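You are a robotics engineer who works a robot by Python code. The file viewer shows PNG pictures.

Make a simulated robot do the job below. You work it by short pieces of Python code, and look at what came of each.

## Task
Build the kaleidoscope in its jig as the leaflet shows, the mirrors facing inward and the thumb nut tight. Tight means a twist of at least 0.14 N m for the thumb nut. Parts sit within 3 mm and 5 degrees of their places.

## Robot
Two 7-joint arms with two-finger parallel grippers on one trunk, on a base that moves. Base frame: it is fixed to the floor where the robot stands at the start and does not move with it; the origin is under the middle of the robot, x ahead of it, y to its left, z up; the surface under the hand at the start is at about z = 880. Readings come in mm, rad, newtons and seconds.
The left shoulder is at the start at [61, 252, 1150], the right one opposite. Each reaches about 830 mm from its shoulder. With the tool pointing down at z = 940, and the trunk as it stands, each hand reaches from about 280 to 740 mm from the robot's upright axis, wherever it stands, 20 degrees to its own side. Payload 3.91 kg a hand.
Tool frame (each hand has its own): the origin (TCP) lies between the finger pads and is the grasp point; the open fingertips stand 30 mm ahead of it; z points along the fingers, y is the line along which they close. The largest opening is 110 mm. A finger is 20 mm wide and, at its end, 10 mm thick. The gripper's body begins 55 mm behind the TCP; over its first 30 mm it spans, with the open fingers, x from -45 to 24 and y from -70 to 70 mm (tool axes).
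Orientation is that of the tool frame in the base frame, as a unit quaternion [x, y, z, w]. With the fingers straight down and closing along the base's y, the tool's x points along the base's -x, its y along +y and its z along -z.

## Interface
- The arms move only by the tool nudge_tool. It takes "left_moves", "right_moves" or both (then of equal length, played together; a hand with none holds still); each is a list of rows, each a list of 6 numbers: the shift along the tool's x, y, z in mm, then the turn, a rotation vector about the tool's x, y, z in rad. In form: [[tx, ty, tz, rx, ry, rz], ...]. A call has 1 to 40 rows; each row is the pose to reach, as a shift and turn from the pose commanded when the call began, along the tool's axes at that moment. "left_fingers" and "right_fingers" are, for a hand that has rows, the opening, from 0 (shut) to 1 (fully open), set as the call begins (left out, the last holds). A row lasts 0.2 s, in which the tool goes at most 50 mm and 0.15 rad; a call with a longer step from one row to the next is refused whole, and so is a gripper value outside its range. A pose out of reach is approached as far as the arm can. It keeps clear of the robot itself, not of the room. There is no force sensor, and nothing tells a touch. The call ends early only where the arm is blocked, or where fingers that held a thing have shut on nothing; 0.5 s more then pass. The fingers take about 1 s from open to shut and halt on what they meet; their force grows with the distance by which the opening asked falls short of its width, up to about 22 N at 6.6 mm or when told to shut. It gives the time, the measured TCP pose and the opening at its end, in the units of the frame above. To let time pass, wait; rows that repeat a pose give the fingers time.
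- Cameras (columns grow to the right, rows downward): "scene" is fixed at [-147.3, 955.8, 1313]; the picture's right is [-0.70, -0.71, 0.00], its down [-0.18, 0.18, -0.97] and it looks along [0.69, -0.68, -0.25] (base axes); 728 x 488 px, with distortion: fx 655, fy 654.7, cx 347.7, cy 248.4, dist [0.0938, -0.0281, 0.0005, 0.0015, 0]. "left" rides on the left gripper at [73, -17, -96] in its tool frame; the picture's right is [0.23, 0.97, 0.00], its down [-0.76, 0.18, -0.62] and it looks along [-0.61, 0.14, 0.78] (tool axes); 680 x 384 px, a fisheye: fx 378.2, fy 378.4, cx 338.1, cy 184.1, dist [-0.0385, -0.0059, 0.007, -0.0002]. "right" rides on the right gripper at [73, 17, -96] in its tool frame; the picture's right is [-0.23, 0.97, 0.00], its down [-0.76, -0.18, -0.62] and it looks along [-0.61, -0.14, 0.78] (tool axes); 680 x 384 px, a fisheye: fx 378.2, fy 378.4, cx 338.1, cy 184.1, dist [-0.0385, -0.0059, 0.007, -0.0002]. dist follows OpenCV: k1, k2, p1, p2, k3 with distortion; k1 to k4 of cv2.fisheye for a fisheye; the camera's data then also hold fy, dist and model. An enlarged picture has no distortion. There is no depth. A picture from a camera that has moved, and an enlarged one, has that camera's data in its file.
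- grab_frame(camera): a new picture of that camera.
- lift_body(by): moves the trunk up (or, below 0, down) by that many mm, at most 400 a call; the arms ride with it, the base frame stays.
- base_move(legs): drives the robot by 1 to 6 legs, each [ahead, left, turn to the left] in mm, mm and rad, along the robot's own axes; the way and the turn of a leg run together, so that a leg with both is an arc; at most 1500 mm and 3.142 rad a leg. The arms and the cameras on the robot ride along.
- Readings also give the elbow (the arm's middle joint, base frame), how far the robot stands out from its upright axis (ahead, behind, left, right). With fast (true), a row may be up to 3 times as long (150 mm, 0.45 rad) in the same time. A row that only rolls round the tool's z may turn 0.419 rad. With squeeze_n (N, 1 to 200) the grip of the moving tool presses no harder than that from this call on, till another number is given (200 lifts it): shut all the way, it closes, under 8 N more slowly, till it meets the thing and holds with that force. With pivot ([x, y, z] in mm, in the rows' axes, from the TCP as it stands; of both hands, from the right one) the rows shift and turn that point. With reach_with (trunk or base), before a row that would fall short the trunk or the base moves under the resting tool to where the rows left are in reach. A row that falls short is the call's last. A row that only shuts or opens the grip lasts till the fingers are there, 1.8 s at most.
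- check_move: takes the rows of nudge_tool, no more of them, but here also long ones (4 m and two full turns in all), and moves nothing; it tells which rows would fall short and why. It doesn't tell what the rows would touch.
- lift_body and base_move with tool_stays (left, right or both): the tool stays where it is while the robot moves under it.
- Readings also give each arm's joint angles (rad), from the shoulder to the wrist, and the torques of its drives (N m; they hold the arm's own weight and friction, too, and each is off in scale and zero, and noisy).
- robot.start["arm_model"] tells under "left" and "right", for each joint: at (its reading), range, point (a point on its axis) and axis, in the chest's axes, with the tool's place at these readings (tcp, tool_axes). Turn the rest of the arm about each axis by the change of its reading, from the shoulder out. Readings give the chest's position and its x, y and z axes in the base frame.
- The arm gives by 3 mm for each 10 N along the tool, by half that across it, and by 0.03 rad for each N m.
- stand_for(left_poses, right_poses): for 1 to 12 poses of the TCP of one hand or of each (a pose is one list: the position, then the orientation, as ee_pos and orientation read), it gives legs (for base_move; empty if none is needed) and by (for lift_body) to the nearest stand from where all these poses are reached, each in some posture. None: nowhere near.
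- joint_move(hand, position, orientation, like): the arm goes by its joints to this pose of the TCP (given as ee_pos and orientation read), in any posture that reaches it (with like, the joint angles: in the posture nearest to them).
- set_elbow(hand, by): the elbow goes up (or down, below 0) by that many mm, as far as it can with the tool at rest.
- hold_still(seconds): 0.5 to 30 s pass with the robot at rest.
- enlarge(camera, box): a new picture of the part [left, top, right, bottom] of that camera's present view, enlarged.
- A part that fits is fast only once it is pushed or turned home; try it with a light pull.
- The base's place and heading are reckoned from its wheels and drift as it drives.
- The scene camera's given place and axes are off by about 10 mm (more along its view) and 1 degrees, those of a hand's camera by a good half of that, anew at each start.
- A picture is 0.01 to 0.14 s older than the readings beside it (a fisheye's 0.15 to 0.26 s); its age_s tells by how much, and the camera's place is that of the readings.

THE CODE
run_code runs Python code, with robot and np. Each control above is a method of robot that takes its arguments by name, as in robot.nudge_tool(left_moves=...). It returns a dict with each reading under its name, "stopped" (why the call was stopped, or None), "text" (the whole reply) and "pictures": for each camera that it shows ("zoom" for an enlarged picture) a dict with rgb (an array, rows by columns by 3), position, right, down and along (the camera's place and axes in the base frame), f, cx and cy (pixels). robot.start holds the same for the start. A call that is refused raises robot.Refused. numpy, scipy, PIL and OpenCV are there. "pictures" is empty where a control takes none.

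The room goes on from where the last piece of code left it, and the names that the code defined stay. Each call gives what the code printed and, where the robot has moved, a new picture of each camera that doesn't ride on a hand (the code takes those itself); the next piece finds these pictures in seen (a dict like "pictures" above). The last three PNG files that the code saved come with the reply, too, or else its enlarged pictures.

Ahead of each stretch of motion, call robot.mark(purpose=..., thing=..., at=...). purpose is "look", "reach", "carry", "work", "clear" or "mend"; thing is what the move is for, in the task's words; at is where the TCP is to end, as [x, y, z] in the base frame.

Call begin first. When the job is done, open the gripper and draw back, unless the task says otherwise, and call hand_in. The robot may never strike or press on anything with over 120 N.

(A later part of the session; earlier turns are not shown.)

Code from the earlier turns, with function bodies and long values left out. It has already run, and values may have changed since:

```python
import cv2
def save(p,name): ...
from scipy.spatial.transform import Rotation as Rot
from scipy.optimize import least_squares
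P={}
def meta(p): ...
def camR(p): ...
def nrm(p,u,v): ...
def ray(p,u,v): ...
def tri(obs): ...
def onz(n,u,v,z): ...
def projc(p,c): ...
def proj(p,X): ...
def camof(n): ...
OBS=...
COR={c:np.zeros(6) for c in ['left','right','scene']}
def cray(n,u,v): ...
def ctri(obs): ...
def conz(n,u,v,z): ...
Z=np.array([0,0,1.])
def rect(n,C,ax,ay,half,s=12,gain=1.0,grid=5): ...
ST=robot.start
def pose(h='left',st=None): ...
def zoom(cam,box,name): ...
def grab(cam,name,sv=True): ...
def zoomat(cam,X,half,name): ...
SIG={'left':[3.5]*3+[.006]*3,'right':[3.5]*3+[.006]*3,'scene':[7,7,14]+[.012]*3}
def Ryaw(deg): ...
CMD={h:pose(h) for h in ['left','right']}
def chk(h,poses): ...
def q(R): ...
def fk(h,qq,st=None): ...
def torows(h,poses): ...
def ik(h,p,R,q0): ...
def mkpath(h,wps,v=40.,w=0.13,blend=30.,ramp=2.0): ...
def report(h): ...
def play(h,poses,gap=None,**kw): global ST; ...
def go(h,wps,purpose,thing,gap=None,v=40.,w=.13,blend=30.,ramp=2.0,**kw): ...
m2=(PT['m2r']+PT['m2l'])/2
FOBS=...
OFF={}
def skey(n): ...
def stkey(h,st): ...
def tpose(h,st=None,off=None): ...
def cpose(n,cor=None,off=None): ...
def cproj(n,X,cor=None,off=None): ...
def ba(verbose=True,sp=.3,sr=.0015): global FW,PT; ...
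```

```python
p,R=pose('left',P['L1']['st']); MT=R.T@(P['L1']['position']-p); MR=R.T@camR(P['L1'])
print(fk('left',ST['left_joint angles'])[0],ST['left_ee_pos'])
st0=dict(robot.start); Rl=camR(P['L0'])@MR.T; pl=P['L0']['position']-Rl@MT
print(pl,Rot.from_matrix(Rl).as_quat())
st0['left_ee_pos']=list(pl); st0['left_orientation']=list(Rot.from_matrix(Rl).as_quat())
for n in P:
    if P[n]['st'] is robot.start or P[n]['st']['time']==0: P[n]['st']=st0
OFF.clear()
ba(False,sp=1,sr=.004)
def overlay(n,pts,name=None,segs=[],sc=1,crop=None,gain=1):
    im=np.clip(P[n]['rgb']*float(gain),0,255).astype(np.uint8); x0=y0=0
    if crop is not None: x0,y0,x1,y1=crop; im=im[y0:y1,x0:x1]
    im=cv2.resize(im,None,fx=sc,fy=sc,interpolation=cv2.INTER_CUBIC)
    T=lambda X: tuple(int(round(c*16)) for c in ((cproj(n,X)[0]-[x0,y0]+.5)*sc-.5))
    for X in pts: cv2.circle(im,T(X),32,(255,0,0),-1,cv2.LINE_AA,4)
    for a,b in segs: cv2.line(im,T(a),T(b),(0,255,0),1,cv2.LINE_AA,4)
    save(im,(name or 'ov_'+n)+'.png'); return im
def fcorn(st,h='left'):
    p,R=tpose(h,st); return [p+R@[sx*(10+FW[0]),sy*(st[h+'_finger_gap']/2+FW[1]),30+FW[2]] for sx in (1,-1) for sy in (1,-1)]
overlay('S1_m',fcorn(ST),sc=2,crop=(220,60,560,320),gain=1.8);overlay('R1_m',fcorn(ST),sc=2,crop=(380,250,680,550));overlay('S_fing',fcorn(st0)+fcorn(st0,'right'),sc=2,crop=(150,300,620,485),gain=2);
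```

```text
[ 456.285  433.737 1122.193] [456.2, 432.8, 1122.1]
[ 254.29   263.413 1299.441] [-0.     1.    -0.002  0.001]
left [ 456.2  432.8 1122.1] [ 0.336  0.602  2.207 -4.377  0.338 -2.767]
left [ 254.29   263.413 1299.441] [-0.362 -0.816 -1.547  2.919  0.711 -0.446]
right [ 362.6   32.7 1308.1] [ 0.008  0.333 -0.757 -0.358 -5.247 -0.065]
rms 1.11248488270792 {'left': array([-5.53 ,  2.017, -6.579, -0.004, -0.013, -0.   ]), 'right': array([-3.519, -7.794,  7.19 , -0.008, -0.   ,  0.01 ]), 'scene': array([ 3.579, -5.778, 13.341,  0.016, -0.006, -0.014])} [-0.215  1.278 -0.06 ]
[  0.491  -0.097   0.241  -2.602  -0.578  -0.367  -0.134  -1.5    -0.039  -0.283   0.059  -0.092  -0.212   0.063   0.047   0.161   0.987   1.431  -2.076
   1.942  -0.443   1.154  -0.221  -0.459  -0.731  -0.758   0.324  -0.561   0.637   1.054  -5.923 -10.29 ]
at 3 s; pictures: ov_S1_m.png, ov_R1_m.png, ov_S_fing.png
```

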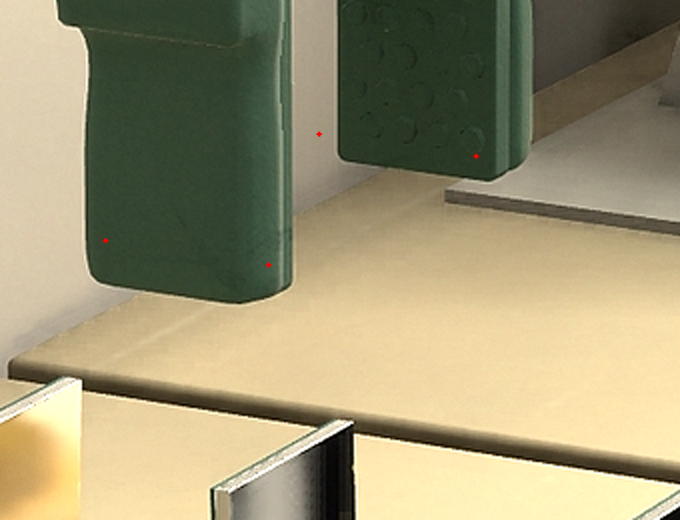

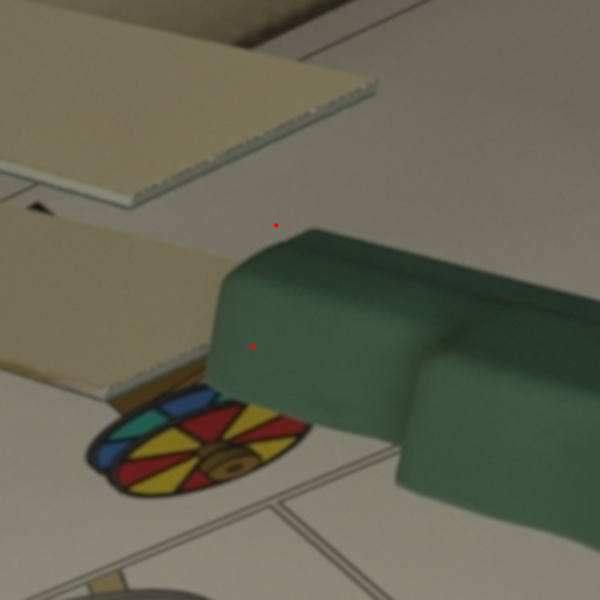

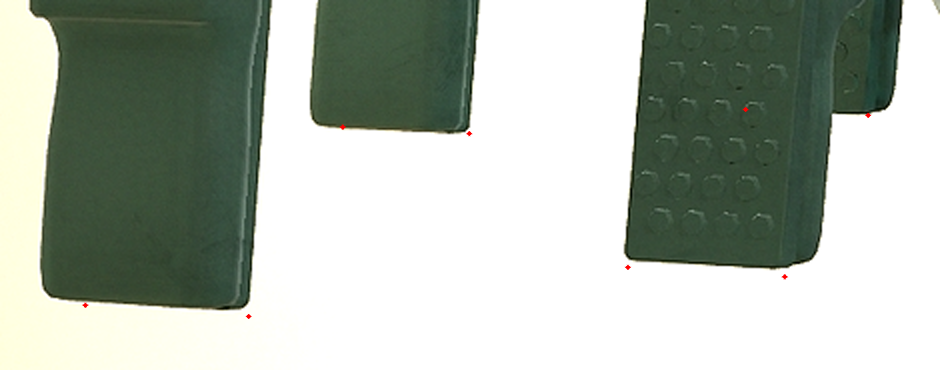

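```python
FOBS+=[('left',1,1,'S1_m',367,206),('left',1,-1,'S1_m',468,151),('left',1,-1,'R1_m',537,364)]
INT={c:np.zeros(2) for c in COR}
def warp(c,k):
    c=np.atleast_2d(c).astype(float); x=c[:,:2]/c[:,2:3]; r2=(x**2).sum(1,keepdims=True)
    return np.c_[x*(1+k[0]+k[1]*r2),np.ones(len(c))]
def cproj(n,X,cor=None,off=None):
    o,R=cpose(n,cor,off); return projc(P[n],warp((np.atleast_2d(X)-o)@R,INT[camof(n)]))
def cray(n,u,v):
    o,R=cpose(n); x=nrm(P[n],u,v)[:2]; k=INT[camof(n)]; y=x.copy()
    for _ in range(6): y=x/(1+k[0]+k[1]*(y@y))
    d=R@np.r_[y,1]; return o,d/np.linalg.norm(d)
def ba(verbose=True,sp=.3,sr=.0015,si=(.02,.01),sg=(.5,.7,.5,.003)):
    global PT,FW
    names=list(OBS); X0=np.array([ctri(OBS[k])[0] for k in names])
    cams=['left','right','scene']
    pics=sorted({o[0] for k in names for o in OBS[k]}|{o[3] for o in FOBS})
    for n in pics:
        if skey(n) and skey(n) not in OFF: OFF[skey(n)]=np.zeros(6)
    for o in FOBS:
        k=stkey(o[0],P[o[3]]['st'])
        if k not in OFF: OFF[k]=np.zeros(6)
    ks=list(OFF); n0=28+6*len(ks)
    def f(x):
        cor={c:x[6*i:6*i+6] for i,c in enumerate(cams)}; w,g,L,gs=x[18:22]; it={c:x[22+2*i:24+2*i] for i,c in enumerate(cams)}
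        off={k:x[28+6*i:34+6*i] for i,k in enumerate(ks)}; X=x[n0:].reshape(-1,3); r=[]
        cp={n:cpose(n,cor,off) for n in pics}
        pr=lambda n,Xk: projc(P[n],warp((Xk-cp[n][0])@cp[n][1],it[camof(n)]))[0]
        for k,Xk in zip(names,X):
            for n,u,v in OBS[k]: r+=list((pr(n,Xk)-[u,v])/1.0)
        for c in cams: r+=list(cor[c]/SIG[c])+list(it[c]/si)
        zs=np.array([X[i][2] for i,k in enumerate(names) if k[0] in 'JMW'])
        r+=list((zs-zs.mean())/0.15)
        r+=list(x[18:22]/sg)
        for k in ks: r+=list(off[k]/([sp]*3+[sr]*3))
        for h,sx,sy,n,u,v in FOBS:
            p,R=tpose(h,P[n]['st'],off)
            Xk=p+R@[sx*(10+w),sy*(P[n]['st'][h+'_finger_gap']/2*(1+gs)+g),30+L]
            r+=list((pr(n,Xk)-[u,v])/(1.5 if camof(n)!=h else 2.5))
        return np.array(r)
    s=least_squares(f,np.r_[COR['left'],COR['right'],COR['scene'],np.zeros(10),np.concatenate([OFF[k] for k in ks]),X0.ravel()],x_scale=np.r_[[1,1,1,.002,.002,.002]*3,1,1,1,[.003]*7,[1,1,1,.002,.002,.002]*len(ks),np.ones(X0.size)])
    for i,c in enumerate(cams): COR[c]=s.x[6*i:6*i+6]; INT[c]=s.x[22+2*i:24+2*i]
    for i,k in enumerate(ks): OFF[k]=s.x[28+6*i:34+6*i]; print(k[0],np.array(k[1]),OFF[k]*[1,1,1,1e3,1e3,1e3])
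    PT=dict(zip(names,s.x[n0:].reshape(-1,3))); FW=s.x[18:22]
    print('rms',np.sqrt(np.mean(s.fun**2)),COR,FW,INT); print(s.fun[-2*len(FOBS):])
    if verbose:
      for k in names: print(k,PT[k],[round(float(np.linalg.norm(cproj(n,PT[k])[0]-[u,v])),1) for n,u,v in OBS[k]])
ba(False,sp=1,sr=.004,si=(1e-5,1e-5),sg=(.5,.7,.5,.03))
ba(True,sp=1,sr=.004)
```

```text
left [ 456.2  432.8 1122.1] [ 0.37   1.184  1.737 -7.137 -3.832 -4.304]
left [ 254.29   263.413 1299.441] [-0.631 -0.84  -1.229 -0.269  1.371 -1.103]
right [ 362.6   32.7 1308.1] [ 0.253 -0.235 -0.618 -0.512 -5.042  0.297]
rms 1.5300053596435634 {'left': array([-6.245,  1.836, -6.592, -0.006, -0.01 ,  0.001]), 'right': array([-3.479, -7.96 ,  6.922, -0.009, -0.   ,  0.01 ]), 'scene': array([ 3.536, -6.235,  9.964,  0.016, -0.007, -0.014])} [-0.103  0.264 -0.057  0.02 ] {'left': array([ 0., -0.]), 'right': array([-0.,  0.]), 'scene': array([ 0., -0.])}
[ 0.943 -1.518  0.526 -2.605  1.118 -1.697  0.784 -1.94  -0.33  -0.702  0.381  0.316 -0.156 -0.373  0.027  0.682  0.925  0.966 -1.76   1.442 -0.266  2.168
 -0.343 -0.16   3.069 -1.133 -0.977 -2.067 -0.992  0.388 -5.435 -8.954 -6.179 -8.033 -6.048 -7.351 -9.275 -3.56 ]
left [ 456.2  432.8 1122.1] [-0.362 -0.12   2.384 -5.042 -0.823 -4.96 ]
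left [ 254.29   263.413 1299.441] [-0.15  -0.804 -0.865  1.075  1.915 -1.267]
right [ 362.6   32.7 1308.1] [ 0.496  1.027 -1.691  1.934 -3.425  0.585]
rms 1.5007199384168317 {'left': array([-6.241,  2.274, -7.694, -0.002, -0.01 ,  0.001]), 'right': array([-3.88 , -7.577,  6.94 , -0.006,  0.002,  0.01 ]), 'scene': array([ 3.058, -9.159,  7.4  ,  0.013, -0.005, -0.014])} [-0.128  0.758 -0.012  0.007] {'left': array([ 0.01, -0.  ]), 'right': array([0.004, 0.003]), 'scene': array([ 0.011, -0.004])}
[  2.248  -1.183   1.417  -2.476   0.112  -2.062   0.249  -2.156  -0.299  -0.899   0.235   0.671  -0.208  -0.494   0.008   0.757   1.642  -0.496  -0.93
   0.199   0.104   1.207  -0.261  -0.353   1.914  -1.388  -0.14   -1.97   -0.039   0.499  -5.544  -8.682  -6.868  -7.262  -5.825  -7.056 -10.697  -2.885]
J1 [379.133 162.762 890.032] [0.4, 0.4, 0.4, 0.3]
J2 [339.82  266.595 890.028] [0.3, 0.4]
J3 [492.046 206.202 889.901] [0.7, 0.7, 1.6, 1.8]
J4 [452.514 309.292 889.978] [0.4, 0.1, 0.5]
M1 [269.261 311.856 890.02 ] [0.2, 0.3]
M2 [236.89  397.113 890.02 ] [0.1, 0.2]
M3 [530.474 410.767 889.971] [1.4, 1.6, 1.3, 0.9, 2.1]
W1 [402.083 -51.121 889.997] [0.2, 0.4, 0.2]
W2 [344.975  98.8   890.026] [0.3, 0.4]
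W3 [671.234  52.166 890.064] [1.2, 0.7, 0.4, 0.9]
W4 [614.671 202.102 890.002] [0.7, 1.5, 0.6, 1.0, 0.7]
nut [408.683 -10.241 902.302] [0.6, 0.4, 0.2]
spA [391.022  36.057 897.519] [0.2, 0.3, 0.2]
spB [373.432  82.521 897.551] [0.1, 0.3, 0.2]
red [476.027  63.321 911.186] [0.2, 0.1]
blue [586.895 105.575 911.221] [0.6, 0.5, 0.5, 0.2]
Tn [ 386.224  225.502 1057.823] [1.3, 1.0, 0.8]
Tr [ 439.811  216.77  1057.771] [1.6, 0.6, 1.1]
Tl [ 420.922  267.588 1057.69 ] [1.1, 1.7, 1.5]
m1r [ 421.573  404.301 1065.527] [1.6, 1.2, 1.6, 1.6, 1.4, 1.3]
m1l [ 411.792  429.327 1065.56 ] [0.8, 0.3, 0.8, 1.0, 1.7]
m2r [ 462.504  419.683 1065.279] [0.7, 0.8, 0.3, 2.3, 3.5, 2.2]
m2l [ 452.924  445.037 1065.44 ] [0.9, 1.3, 1.8, 2.4, 3.7, 0.9]
m3r [ 494.287  431.862 1065.276] [0.7, 2.1, 0.8, 2.3, 2.6]
m3l [ 484.81   457.216 1065.163] [1.6, 0.7, 2.6, 3.8, 4.6]
c1 [264.726 378.881 910.397] [0.5, 0.5]
c2 [319.595 345.582 910.643] [0.0, 0.0]
c3 [321.192 409.74  910.23 ] [0.3, 0.3]
tip [ 442.577  246.716 1122.28 ] [0.4, 0.8, 1.4]
sh [ 442.51   246.809 1073.554] [0.8, 0.8, 0.9]
at 3 s; pictures: none, as the robot has not moved
```

```python
print([(n,P[n]['age_s']) for n in ['L1','L1_m','S1_m','L1_w','L1_s','R1_m']])
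def settle(h='left',t=0.5):
    global ST
    ST=robot.hold_still(seconds=t); report(h)
settle()
zoom('left',[260,30,400,110],'L2_s'); zoomat('right',m2+[0,0,10],40,'R2_m'); zoomat('scene',m2+[0,0,10],42,'S2_m')
for a,b in [('L1_s','L2_s'),('R1_m','R2_m'),('S1_m','S2_m')]: print([P[a][k] for k in ['f','cx','cy','position']],[P[b][k] for k in ['f','cx','cy','position']])
```

```text
[('L1', 0.237), ('L1_m', 0.237), ('S1_m', 0.022), ('L1_w', 0.237), ('L1_s', 0.237), ('R1_m', 0.234)]
t 3.1 stopped None pos [ 456.1  432.7 1122.5] err [-1.722  0.204  0.303] rot err [-0.003 -0.005 -0.002] gap 44.2
  q [-0.021, 2.091, 0.597, 1.716, -1.103, 1.567, -2.367] tau [11.1, 10.44, 6.81, -3.24, 0.03, -0.01, 0.04] chest [42.5, 0.9, 1158.1] base [-4.0, 0.2, 0.004]
[1696.8, 380.4, 883.8, array([ 395.1,  391.5, 1217.4])] [1696.8, 380.4, 883.8, array([ 395. ,  391.4, 1217.7])]
[1027.7, -896.4, 833.7, array([ 291.1,   50.4, 1403.5])] [1027.7, -896.4, 833.7, array([ 291.2,   50.3, 1403.4])]
[3787.9, 590.0, 31.0, array([-147.3,  955.8, 1313. ])] [3787.9, 590.0, 37.2, array([-147.3,  955.8, 1313. ])]
at 3 s; pictures: scene, L2_s.png, R2_m.png, S2_m.png
```

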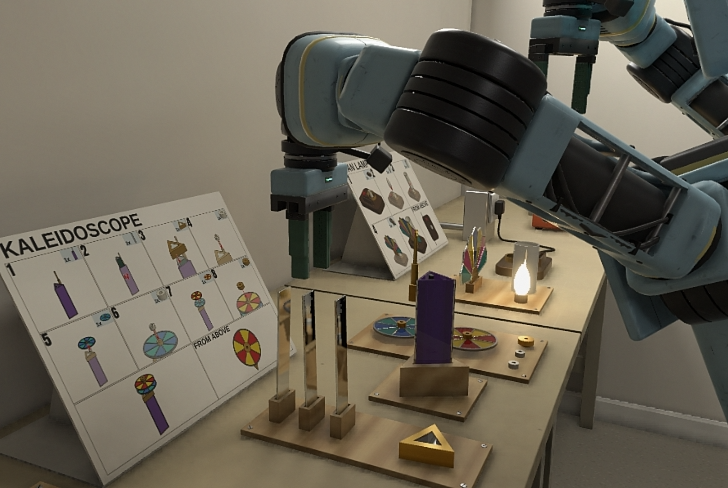

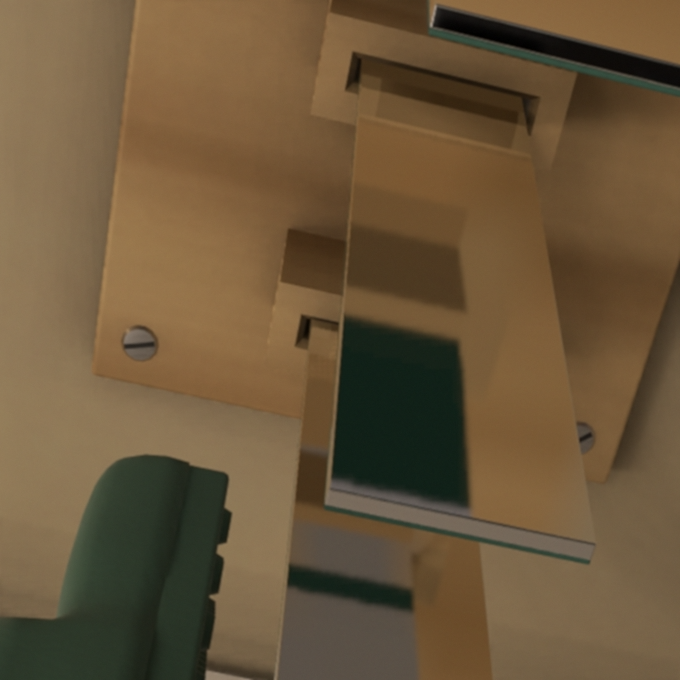

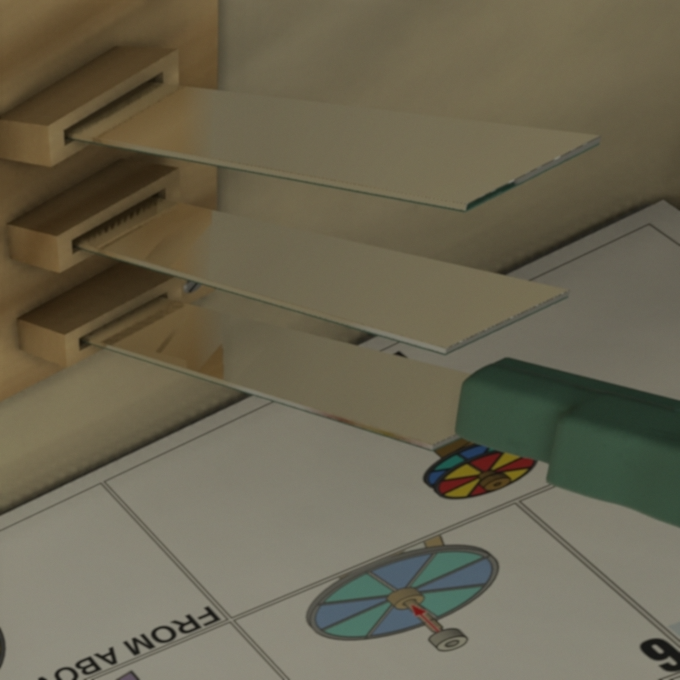

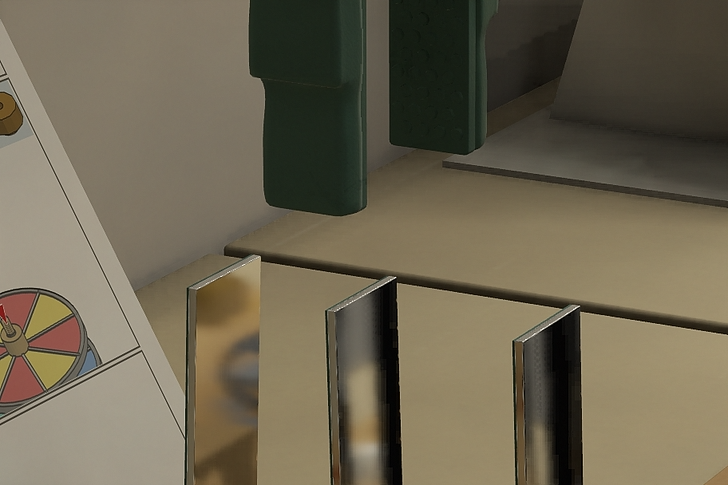

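```python
zoom('left',[0,0,120,90],'L2_w'); zoomat('left',m2,70,'L2_m');
```

```text
at 3 s; pictures: L2_w.png, L2_m.png
```

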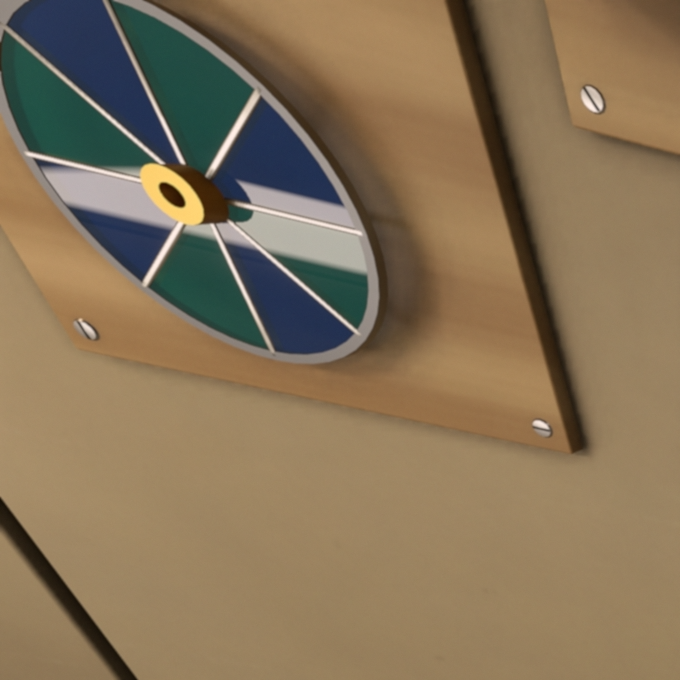

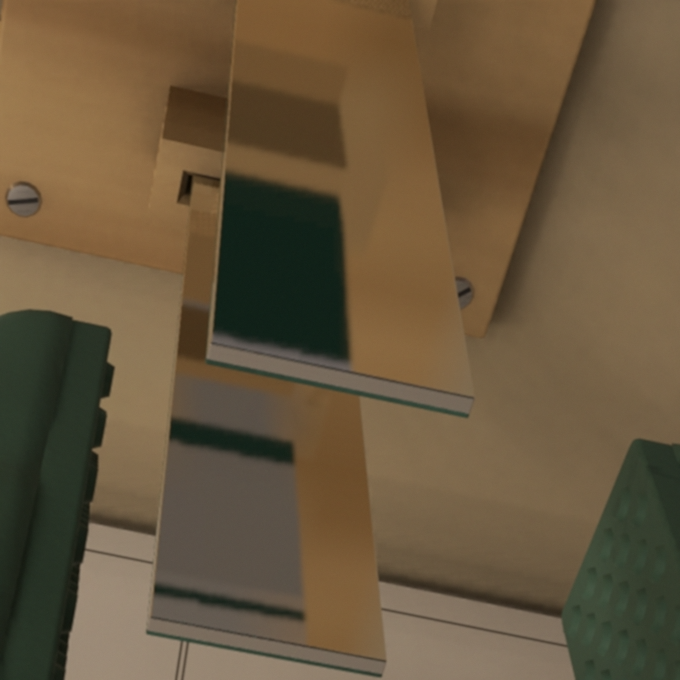

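```python
for k in OBS: OBS[k]=[o for o in OBS[k] if not o[0].startswith('L1')]
FOBS=[o for o in FOBS if o[3] not in ('L1_m','R1_m','S1_m')]
for k,o in {'blue':[('L2_w',172,194)],'W3':[('L2_w',86,329)],'W4':[('L2_w',542,428)],'J3':[('L2_w',593,99)],'M3':[('L2_s',140,343),('L2_m',23,199)],
 'm2r':[('L2_m',209,353),('L2_s',328,498)],'m2l':[('L2_m',471,407),('L2_s',592,554)],
 'm3r':[('L2_m',148,626)],'m3l':[('L2_m',383,669)],'m1r':[('L2_s',432,21)]}.items(): OBS[k]+=o
FOBS+=[('left',1,-1,'L2_m',112,328),('left',1,1,'L2_m',636,438),('left',-1,1,'L2_m',561,614),('left',-1,-1,'S2_m',389,146),('left',1,1,'S2_m',367.5,210),('left',1,-1,'R2_m',506,357)]
OFF.clear()
ba(True,sp=.5,sr=.002,si=(1e-5,1e-5))
for a,b in [('Tn','Tr'),('Tr','Tl'),('Tl','Tn'),('m1r','m1l'),('m2r','m2l'),('m3r','m3l'),('J1','J2'),('J1','J3'),('W1','W3'),('W2','W4'),('M1','M3')]:
    d=PT[b]-PT[a]; print(a,b,np.linalg.norm(d).round(2),np.degrees(np.arctan2(d[1],d[0])).round(2))
```

```text
left [ 456.1  432.7 1122.5] [ 0.027  0.128 -0.091 -1.138 -0.277 -0.634]
left [ 254.29   263.413 1299.441] [-0.376 -0.484  0.102  1.21  -0.213 -1.133]
right [ 362.6   32.7 1308.1] [ 0.345  0.381 -0.044  0.901 -1.756 -0.908]
rms 0.5873498272638337 {'left': array([-6.211,  1.666, -5.604, -0.004, -0.009,  0.002]), 'right': array([-3.857, -8.232,  7.72 , -0.011,  0.002,  0.011]), 'scene': array([ 2.964, -7.193,  9.457,  0.016, -0.007, -0.013])} [-0.186  0.961 -0.087  0.001] {'left': array([-0.,  0.]), 'right': array([-0.,  0.]), 'scene': array([ 0., -0.])}
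[ 0.003  0.58  -0.357 -0.767  0.23  -0.255  0.154 -0.677 -0.246 -0.399  0.359  0.31  -0.182 -0.321 -0.166  0.296  0.965 -0.518 -2.16  -0.024  0.527  0.113
  0.305 -0.113  0.26  -0.168 -0.359 -0.482  0.051  1.436 -0.311 -0.809 -1.072 -0.008 -0.586 -0.971]
J1 [380.215 162.648 888.59 ] [0.2, 0.5, 0.2, 0.2]
J2 [340.522 267.46  888.608] [0.1, 0.1]
J3 [494.06  206.069 888.588] [0.4, 0.4, 1.0, 0.4]
J4 [454.216 310.524 888.566] [0.4, 0.2, 0.5]
M1 [269.486 313.059 888.608] [0.3, 0.4]
M2 [236.922 398.908 888.652] [0.3, 0.6]
M3 [532.73  413.138 888.547] [0.9, 0.5, 0.9, 0.5, 0.7, 0.1]
W1 [403.222 -53.058 888.595] [0.0, 0.1, 0.1]
W2 [345.709  98.302 888.603] [0.3, 0.2]
W3 [675.963  50.655 888.626] [0.3, 0.6, 0.4, 0.2]
W4 [618.543 201.952 888.611] [0.8, 1.4, 0.5, 0.6, 0.2]
nut [409.907 -11.866 900.99 ] [0.5, 0.3, 0.3]
spA [392.156  34.835 896.093] [0.2, 0.2, 0.2]
spB [374.455  81.718 896.079] [0.2, 0.3, 0.2]
red [478.014  62.182 909.929] [0.1, 0.1]
blue [590.242 104.504 910.106] [0.4, 0.1, 0.3, 0.1]
Tn [ 387.122  225.839 1057.68 ] [1.5, 1.4, 1.0]
Tr [ 441.186  216.996 1057.745] [1.2, 0.5, 1.0]
Tl [ 422.13   268.261 1057.594] [1.2, 1.3, 1.4]
m1r [ 422.364  405.825 1065.818] [0.7, 0.9, 0.8, 0.9, 1.3, 0.7]
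m1l [ 412.544  431.624 1065.776] [0.6, 0.7, 0.2, 0.3, 0.7]
m2r [ 464.282  421.818 1065.639] [0.3, 1.0, 1.0, 0.9, 0.6, 0.5, 0.6]
m2l [ 454.391  447.653 1065.805] [1.4, 0.8, 0.6, 0.8, 0.8, 0.7, 0.3]
m3r [ 496.704  434.127 1065.732] [0.8, 1.7, 1.1, 1.1, 0.9]
m3l [ 486.862  460.024 1065.733] [0.6, 0.5, 0.4, 0.4, 0.4]
c1 [264.87  380.567 909.178] [0.4, 0.4]
c2 [320.101 347.055 909.369] [0.0, 0.0]
c3 [321.621 411.745 909.102] [0.1, 0.1]
tip [ 443.835  247.162 1122.769] [0.8, 0.8, 1.7]
sh [ 443.887  247.287 1073.627] [0.7, 0.8, 0.7]
Tn Tr 54.78 -9.29
Tr Tl 54.69 110.39
Tl Tn 55.0 -129.53
m1r m1l 27.6 110.84
m2r m2l 27.66 110.95
m3r m3l 27.7 110.81
J1 J2 112.08 110.74
J1 J3 121.84 20.88
W1 W3 291.79 20.82
W2 W4 291.86 20.8
M1 M3 281.63 20.82
at 3 s; pictures: none, as the robot has not moved
```

```python
THd=20.82; TH=np.radians(THd); U=np.array([np.cos(TH),np.sin(TH),0]); V=np.array([-np.sin(TH),np.cos(TH),0])
def comp(p,R,h='left'):
    "command that should give the reading (p,R), from the present reading-vs-command error"
    pm,Rm=pose(h); pc,Rc=CMD[h]
    return np.array(p,float)-(pm-pc), (Rm@Rc.T).T@R
m2=(PT['m2r']+PT['m2l'])/2
tgt=m2+[0,0,20.5]
go('left',[comp(tgt,Ryaw(THd))],'reach','mirror',v=20)
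e=pose()[0]-tgt; print('off',e@U,e@V,e[2])
if abs(e@V)<1.2 and abs(e@U)<3 and abs(e[2])<1.2:
    play('left',[CMD['left']],gap=0,squeeze_n=16)
settle()
zoomat('left',m2,70,'L3_m'); zoomat('scene',m2+[0,0,-70],75,'S3_m');
```

```text
t 4.4 stopped None pos [ 460.6  435.  1085.2] err [-0.459  0.468 -0.72 ] rot err [ 0.002  0.002 -0.004] gap 44.2
  q [-0.075, 2.079, 0.569, 1.744, -1.145, 1.494, -2.358] tau [10.67, 9.92, 6.67, -2.67, -0.04, -0.12, 0.07] chest [42.4, 0.9, 1158.1] base [-4.0, 0.2, 0.004]
off 1.2749651545201783 -0.20176860227858265 -1.022200548556384
t 5.3 stopped None pos [ 460.6  435.  1085. ] err [-0.459  0.468 -0.92 ] rot err [ 0.002  0.002 -0.004] gap 27.2
  q [-0.075, 2.079, 0.569, 1.744, -1.145, 1.494, -2.356] tau [10.86, 10.36, 7.02, -2.95, 0.03, -0.05, 0.03] chest [42.5, 0.9, 1158.1] base [-4.0, 0.2, 0.004]
t 5.8 stopped None pos [ 460.6  435.  1085. ] err [-0.459  0.468 -0.92 ] rot err [ 0.002  0.002 -0.004] gap 27.2
  q [-0.075, 2.079, 0.569, 1.744, -1.145, 1.494, -2.356] tau [10.94, 10.42, 6.91, -2.96, 0.02, -0.05, 0.04] chest [42.5, 0.9, 1158.1] base [-4.0, 0.2, 0.004]
at 6 s; pictures: scene, L3_m.png, S3_m.png
```

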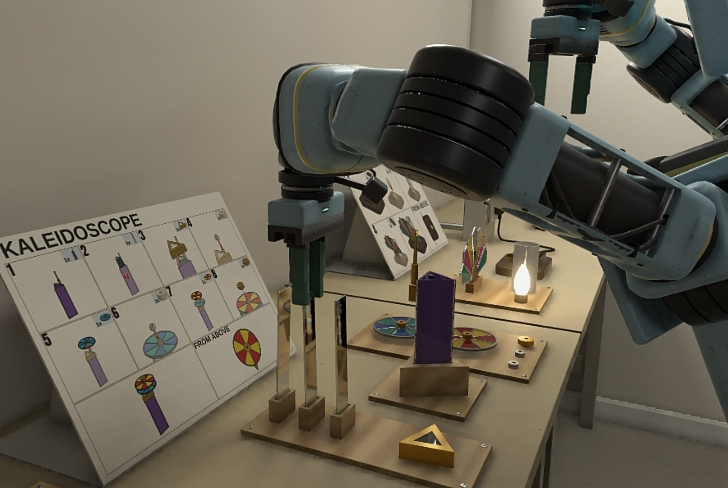

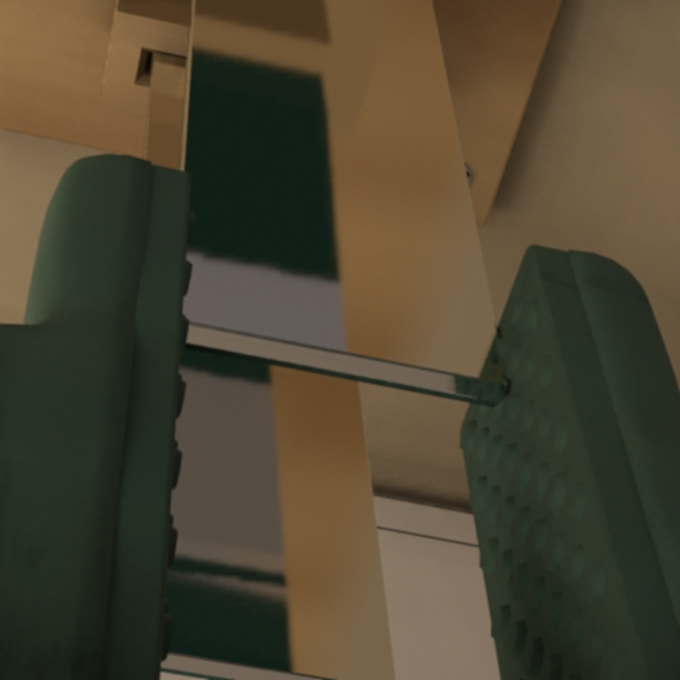

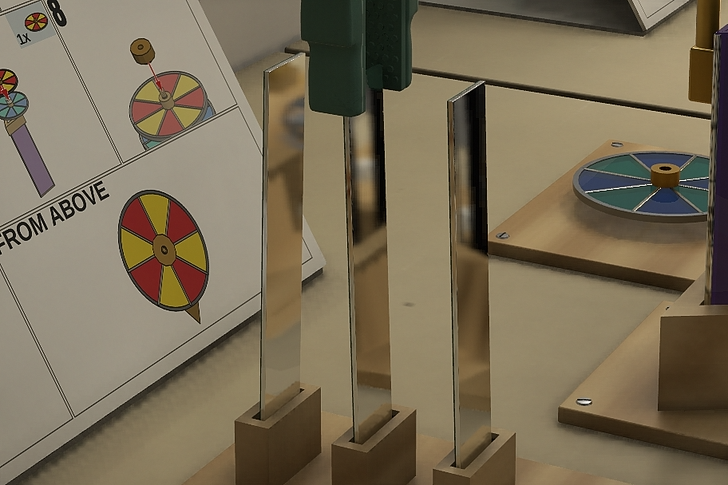

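```python
TC=(PT['Tn']+PT['Tr']+PT['Tl'])/3; print(TC)
pg,Rg=pose(); GR={'top':Rg.T@(m2-pg),'R':Rg.T}
print(GR)
pc,Rc=CMD['left']
d=TC+11.4*U-m2; d[2]=0
e=pc+d; e[2]=1263.5
go('left',[(pc+[0,0,75],Rc),(e+75*V+[0,0,12],Rc),(e+[0,0,10],Rc),(e,Rc)],'carry','mirror',blend=[35,30,10],v=30)
settle()
def look3(tag,X,hl=32,hr=30,hs=36):
    zoomat('left',X,hl,'L'+tag); zoomat('right',X,hr,'R'+tag); zoomat('scene',X,hs,'S'+tag)
look3('4',TC+8*U+[0,0,5])
```

```text
[ 416.813  237.032 1057.673]
{'top': array([ 1.182,  0.065, 19.285]), 'R': array([[-0.935, -0.354,  0.005],
       [-0.354,  0.935,  0.007],
       [-0.007,  0.005, -1.   ]])}
t 8.8 stopped None pos [ 429.1  242.3 1263.5] err [-0.09  1.42  0.  ] rot err [ 0.002  0.002 -0.004] gap 27.2
  q [0.014, 2.498, 0.913, 1.649, -0.731, 1.695, -2.028] tau [10.75, 4.25, 5.13, -5.52, 0.02, 0.02, -0.01] chest [42.7, 1.2, 1157.7] base [-4.0, 0.2, 0.004]
t 9.3 stopped None pos [ 429.1  242.1 1263.5] err [-0.09  1.22  0.  ] rot err [ 0.002  0.002 -0.004] gap 27.2
  q [0.016, 2.499, 0.911, 1.649, -0.731, 1.695, -2.028] tau [11.33, 5.12, 4.95, -5.25, 0.04, -0.04, 0.04] chest [42.6, 1.0, 1157.7] base [-4.0, 0.2, 0.004]
at 9 s; pictures: scene, L4.png, R4.png, S4.png
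```

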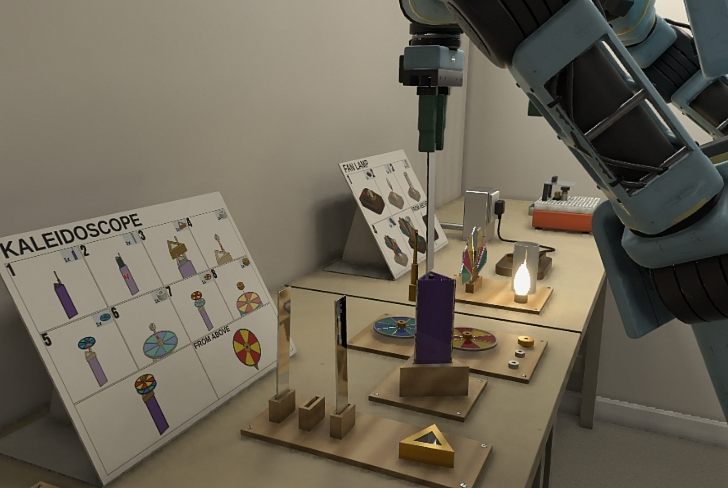

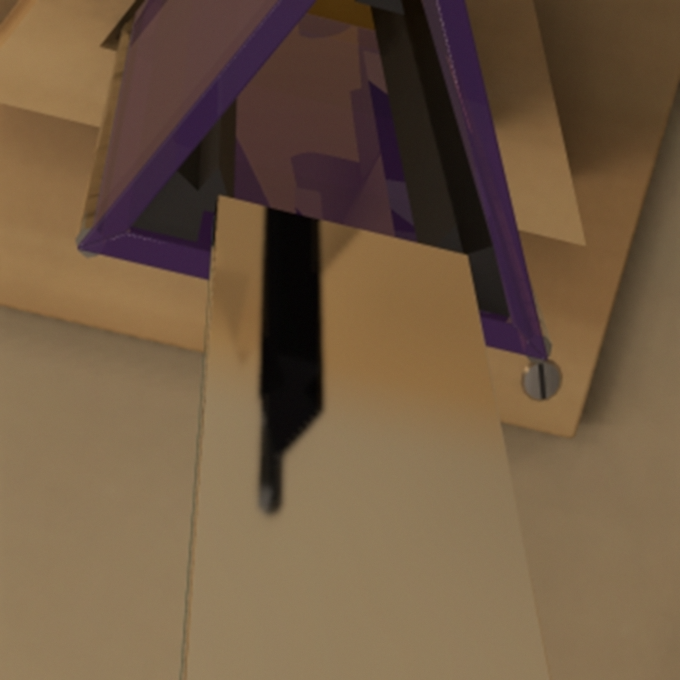

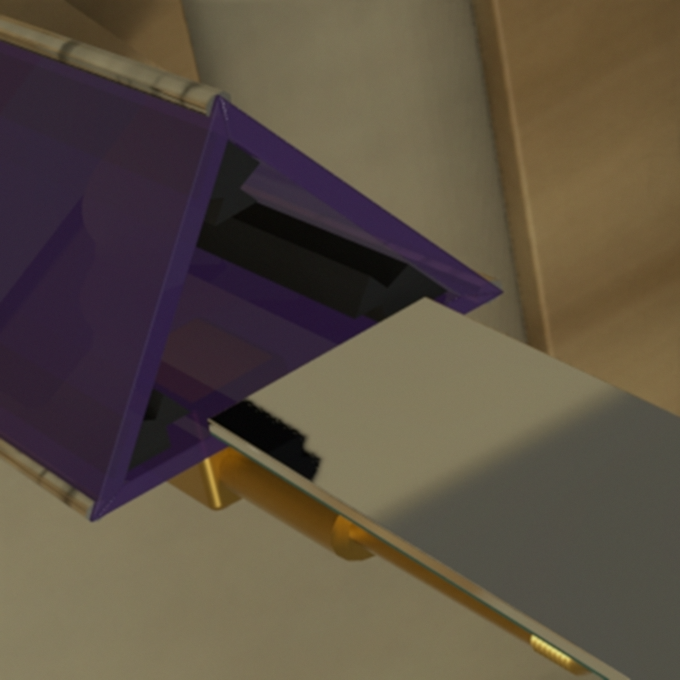

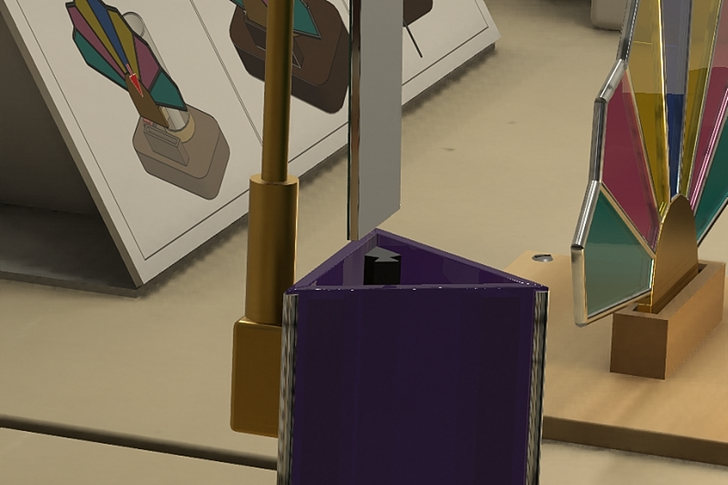

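```python
def uvz(X,C=None):
    d=np.array(X)-(TC if C is None else C); return np.array([d@U,d@V,d[2]])
for k,o in {'br':[('L4',219,196),('R4',208,421),('S4',401,222)],'bl':[('L4',468,254),('R4',426,296),('S4',358,241)],
 'Tr':[('L4',77,248),('R4',92,521),('S4',377,228)],'Tl':[('L4',548,359),('R4',504,292),('S4',283,292)],'Tn':[('R4',220,94),('S4',549,288)]}.items():
    X,e=ctri(o); print(k,uvz(X),e,uvz(ctri(o[-2:])[0]))
print(cproj('L4',PT['J4']))
def edgepts(n,a,b,N=20,rng=5,lo=.1,hi=.9,minstr=2.0):
    p=P[n]
    if 'f32' not in p: p['f32']=cv2.GaussianBlur(p['rgb'].astype(np.float32),(0,0),0.8)
    im=p['f32']; H,W=im.shape[:2]
    A,B=cproj(n,np.array([a,b])); t=(B-A)/np.linalg.norm(B-A); nn=np.array([-t[1],t[0]])
    Q=cproj(n,np.array([a+(b-a)*s for s in np.linspace(lo,hi,N)])); out=[]
    offs=np.arange(-rng-1,rng+1.01,.25)
    for c in Q:
        if not(rng+3<c[0]<W-rng-3 and rng+3<c[1]<H-rng-3): continue
        G=(c[None,None]+offs[None,:,None]*nn+np.arange(-2,3)[:,None,None]*t).astype(np.float32)
        pr=cv2.remap(im,G[...,0],G[...,1],cv2.INTER_LINEAR).mean(0)
        g=np.linalg.norm(pr[4:]-pr[:-4],axis=1); o=offs[2:-2]; i=np.argmax(g)
        if g[i]<minstr or i<2 or i>len(g)-3: continue
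        w=np.clip(g-.6*g[i],0,None)*(np.abs(o-o[i])<2); out.append(c+nn*(w@o/w.sum()))
    return np.array(out)
def edgefit(model,x0,sig,rngs=(6,3,2),show=True):
    "model(x)-> list of (pic,a,b,lo,hi)"
    x=np.array(x0,float); x0=x.copy(); sig=np.array(sig,float)
    for rng in rngs:
        E=[edgepts(n,a,b,rng=rng,lo=lo,hi=hi) for n,a,b,lo,hi in model(x)]
        def res(x):
            r=[]
            for (n,a,b,_,_),e in zip(model(x),E):
                if len(e)==0: r.append(np.zeros(0)); continue
                A,B=cproj(n,np.array([a,b])); t=(B-A)/np.linalg.norm(B-A); r.append((e-A)@np.array([-t[1],t[0]]))
            return r
        s=least_squares(lambda x:np.r_[np.concatenate(res(x)),(x-x0)/sig],x,loss='soft_l1',f_scale=.5,x_scale=sig); x=s.x
    if show: print([(m[0],len(r),round(float(np.median(r)),1) if len(r) else None) for m,r in zip(model(x),res(x))])
    return x
def dirv(deg): return np.array([np.cos(np.radians(deg)),np.sin(np.radians(deg)),0])
def tverts(C,yaw,a): return [np.array(C)+2*a*dirv(yaw+d) for d in (180,-60,60)]
def tubemodel(x):
    o=tverts(x[:3],x[3],x[4]); i=tverts(x[:3],x[3],x[5]); m=[]
    m+=[('L_mouth2',o[1],o[2],.05,.35),('L_mouth2',o[1],o[2],.75,.95),('R_mouth',o[2],o[0],.05,.9),('R_mouth',o[1],o[2],.55,.95),('R_mouth',o[0],o[1],.1,.9),('L_mouth2',o[2],o[0],.1,.9),('S_mouth',o[0],o[1],.1,.9),('S_mouth',o[1],o[2],.1,.8)]
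    m+=[('L_mouth2',i[0],i[1],.1,.9),('L_mouth2',i[2],i[0],.05,.3),('L_mouth2',i[2],i[0],.8,.95),('R_mouth',i[0],i[1],.05,.3)]
    return m
xt=edgefit(tubemodel,np.r_[TC,THd,15.8,13.0],[2,2,2,2,1,1]); print(xt,uvz(xt[:3]))
save(rect('L_mouth2',np.r_[xt[:2],xt[2]-3],-V,-U,34,12,2.5,grid=2),'rect.png')
zoom('scene',[330,130,540,290],'S4b'); zoom('left',[300,0,440,140],'L4b');
```

```text
br [  5.984 -13.439   6.492] [0.67, 0.99, 1.26] [  5.639 -12.988   6.547]
bl [ 5.437 14.17   8.691] [0.44, 0.37, 0.16] [ 5.217 14.479  8.735]
Tr [ 15.77  -27.939  -0.065] [0.92, 0.4, 1.02] [ 15.206 -27.7    -0.012]
Tl [16.548 27.43  -0.495] [0.33, 0.37, 0.13] [16.449 27.74  -0.451]
Tn [-31.843   0.122  -0.137] [0.06, 0.06] [-31.843   0.122  -0.137]
[[544.918 374.829]]
[('L_mouth2', 20, 0.2), ('L_mouth2', 20, 0.1), ('R_mouth', 20, 0.3), ('R_mouth', 20, -0.6), ('R_mouth', 20, 0.3), ('L_mouth2', 20, -1.5), ('S_mouth', 20, -0.1), ('S_mouth', 20, 0.0), ('L_mouth2', 20, -0.2), ('L_mouth2', 20, -0.0), ('L_mouth2', 20, 0.1), ('R_mouth', 20, -0.1)]
[ 417.002  236.815 1057.652   20.827   16.      12.973] [ 0.1   -0.27  -0.022]
at 9 s; pictures: rect.png, S4b.png, L4b.png
```

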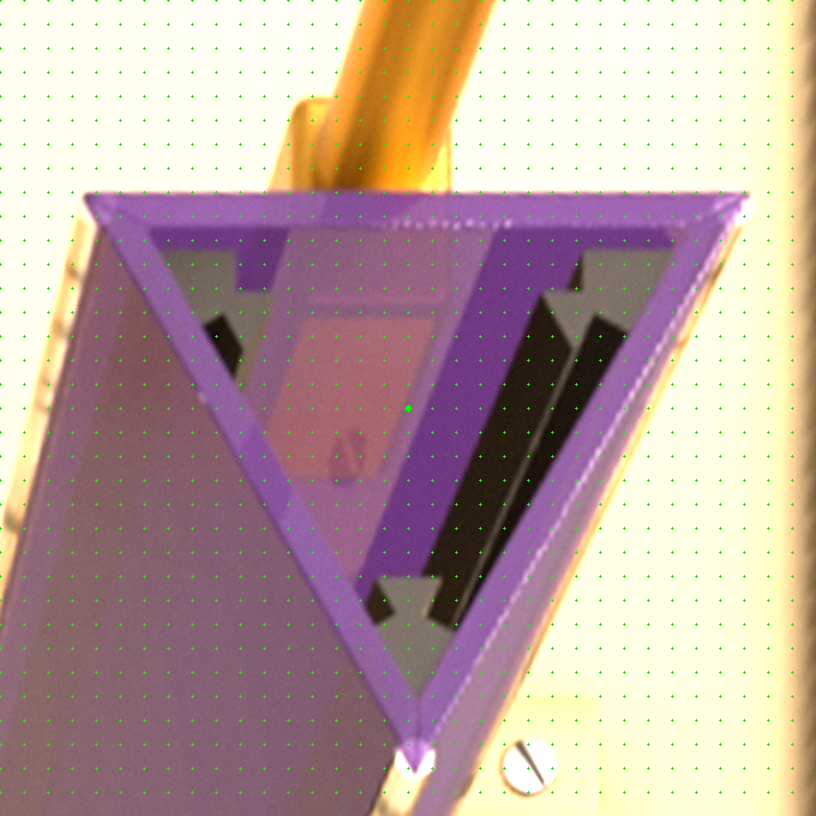

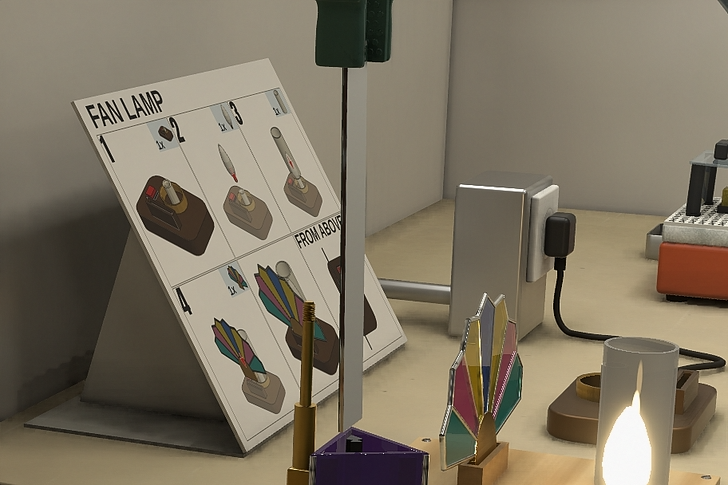

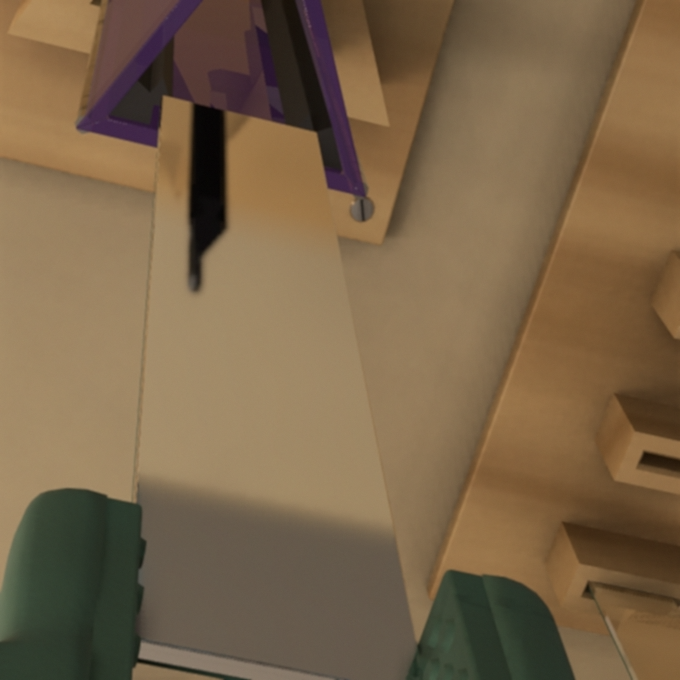

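```python
TC=xt[:3].copy(); TO=tverts(TC,THd,16.0); TI=tverts(TC,THd,13.0)
def skey(n):
    h=camof(n)
    return None if h=='scene' else stkey(h,P[n]['st'])
def stkey(h,st):
    p=np.array(st[h+'_ee_pos'])
    if h=='right' and st['time']<4:
        return [k for k in OFF if k[0]=='right'][0]
    return (h,tuple(p)) if st['time']<4 else (h,tuple(p),st['time'])
def register(n,segs,rngs=(9,4,2),pts=[]):
    k=skey(n)
    if k not in OFF: OFF[k]=OFF[[j for j in OFF if j[0]=='right'][0]].copy() if k[0]=='right' else np.zeros(6)
    b=OFF[k].copy()
    def model(x):
        OFF[k]=b+x; return [(n,)+s for s in segs]
    x=edgefit(model,np.zeros(6),[.4]*3+[.0015]*3,rngs); model(x); print('reg',n,OFF[k]*[1,1,1,1e3,1e3,1e3])
tsegs=[(TO[i],TO[(i+1)%3]) for i in range(3)]+[(TI[i],TI[(i+1)%3]) for i in range(3)]
register('L4',[(TO[1],TO[2],.04,.24),(TO[1],TO[2],.88,.97),(TO[2],TO[0],.08,.6),(TI[0],TI[1],.3,.6),(TO[0],TO[1],.45,.85)])
register('R4',[(TO[2],TO[0],.05,.9),(TO[1],TO[2],.03,.15),(TO[1],TO[2],.92,.98),(TI[0],TI[1],.05,.3),(TI[0],TI[1],.8,.95)])
def mirpts(x,yaw):
    "x: bottom centre(3), rotvec(3), width, thick; yaw: direction of the back"
    D=Rot.from_rotvec(x[3:6]).as_matrix(); b=D@dirv(yaw); l=D@dirv(yaw+90); up=D@Z
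    return lambda side,face,h: x[:3]+side*x[6]/2*l+face*x[7]/2*b+h*up
def mmodel(x):
    f=mirpts(x,THd)
    return [('L4',f(-1,-1,0),f(1,-1,0),.45,.95),('L4',f(1,-1,0),f(1,-1,25),.1,.95),('L4',f(-1,-1,0),f(-1,-1,12),.1,.95),('L4b',f(1,-1,60),f(1,-1,160),.1,.95),
     ('R4',f(-1,-1,0),f(1,-1,0),.25,.95),('R4',f(1,-1,0),f(1,-1,25),.05,.95),('R4',f(-1,1,0),f(-1,1,40),.3,.95),
     ('S4',f(-1,-1,0),f(1,-1,0),.1,.9),('S4',f(-1,-1,0),f(-1,-1,40),.05,.95),('S4',f(1,1,0),f(1,1,40),.05,.95),('S4b',f(-1,-1,110),f(-1,-1,160),.05,.95),('S4b',f(1,1,110),f(1,1,160),.05,.95)]
xm=edgefit(mmodel,np.r_[TC+6.6*U+.6*V+8.6*Z,0.031*V,27.7,2.3],[2,2,2,.02,.02,.02,.3,.3],(7,3,2))
print(uvz(xm[:3]),uvz(xm[3:6],0),xm[6:])
def msegs(x,yaw,L=178):
    f=mirpts(x,yaw); return [(f(s,c,0),f(s,c,L)) for s in(1,-1) for c in (1,-1)]+[(f(1,c,0),f(-1,c,0)) for c in (1,-1)]
for n in ['L4','R4','S4']: overlay(n,[],segs=tsegs+msegs(xm,THd),gain=1.5)
```

```text
[('L4', 20, 0.0), ('L4', 20, -0.2), ('L4', 20, -0.1), ('L4', 18, -0.2), ('L4', 20, 0.1)]
reg L4 [-0.626 -0.021  0.42   0.167  0.772 -0.625]
[('R4', 20, -0.1), ('R4', 20, -0.1), ('R4', 20, -0.1), ('R4', 20, -0.1), ('R4', 20, -0.1)]
reg R4 [ 0.288 -0.133  0.521  0.931 -2.024 -0.251]
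[('L4', 20, -0.3), ('L4', 20, -0.2), ('L4', 20, 0.5), ('L4b', 20, 0.4), ('R4', 20, 0.0), ('R4', 20, -0.0), ('R4', 20, -0.6), ('S4', 20, 0.3), ('S4', 19, -0.6), ('S4', 17, -1.9), ('S4b', 20, 0.4), ('S4b', 20, -0.3)]
[6.147 0.497 8.755] [-0.001  0.033 -0.003] [27.936  2.053]
at 9 s; pictures: ov_L4.png, ov_R4.png, ov_S4.png
```

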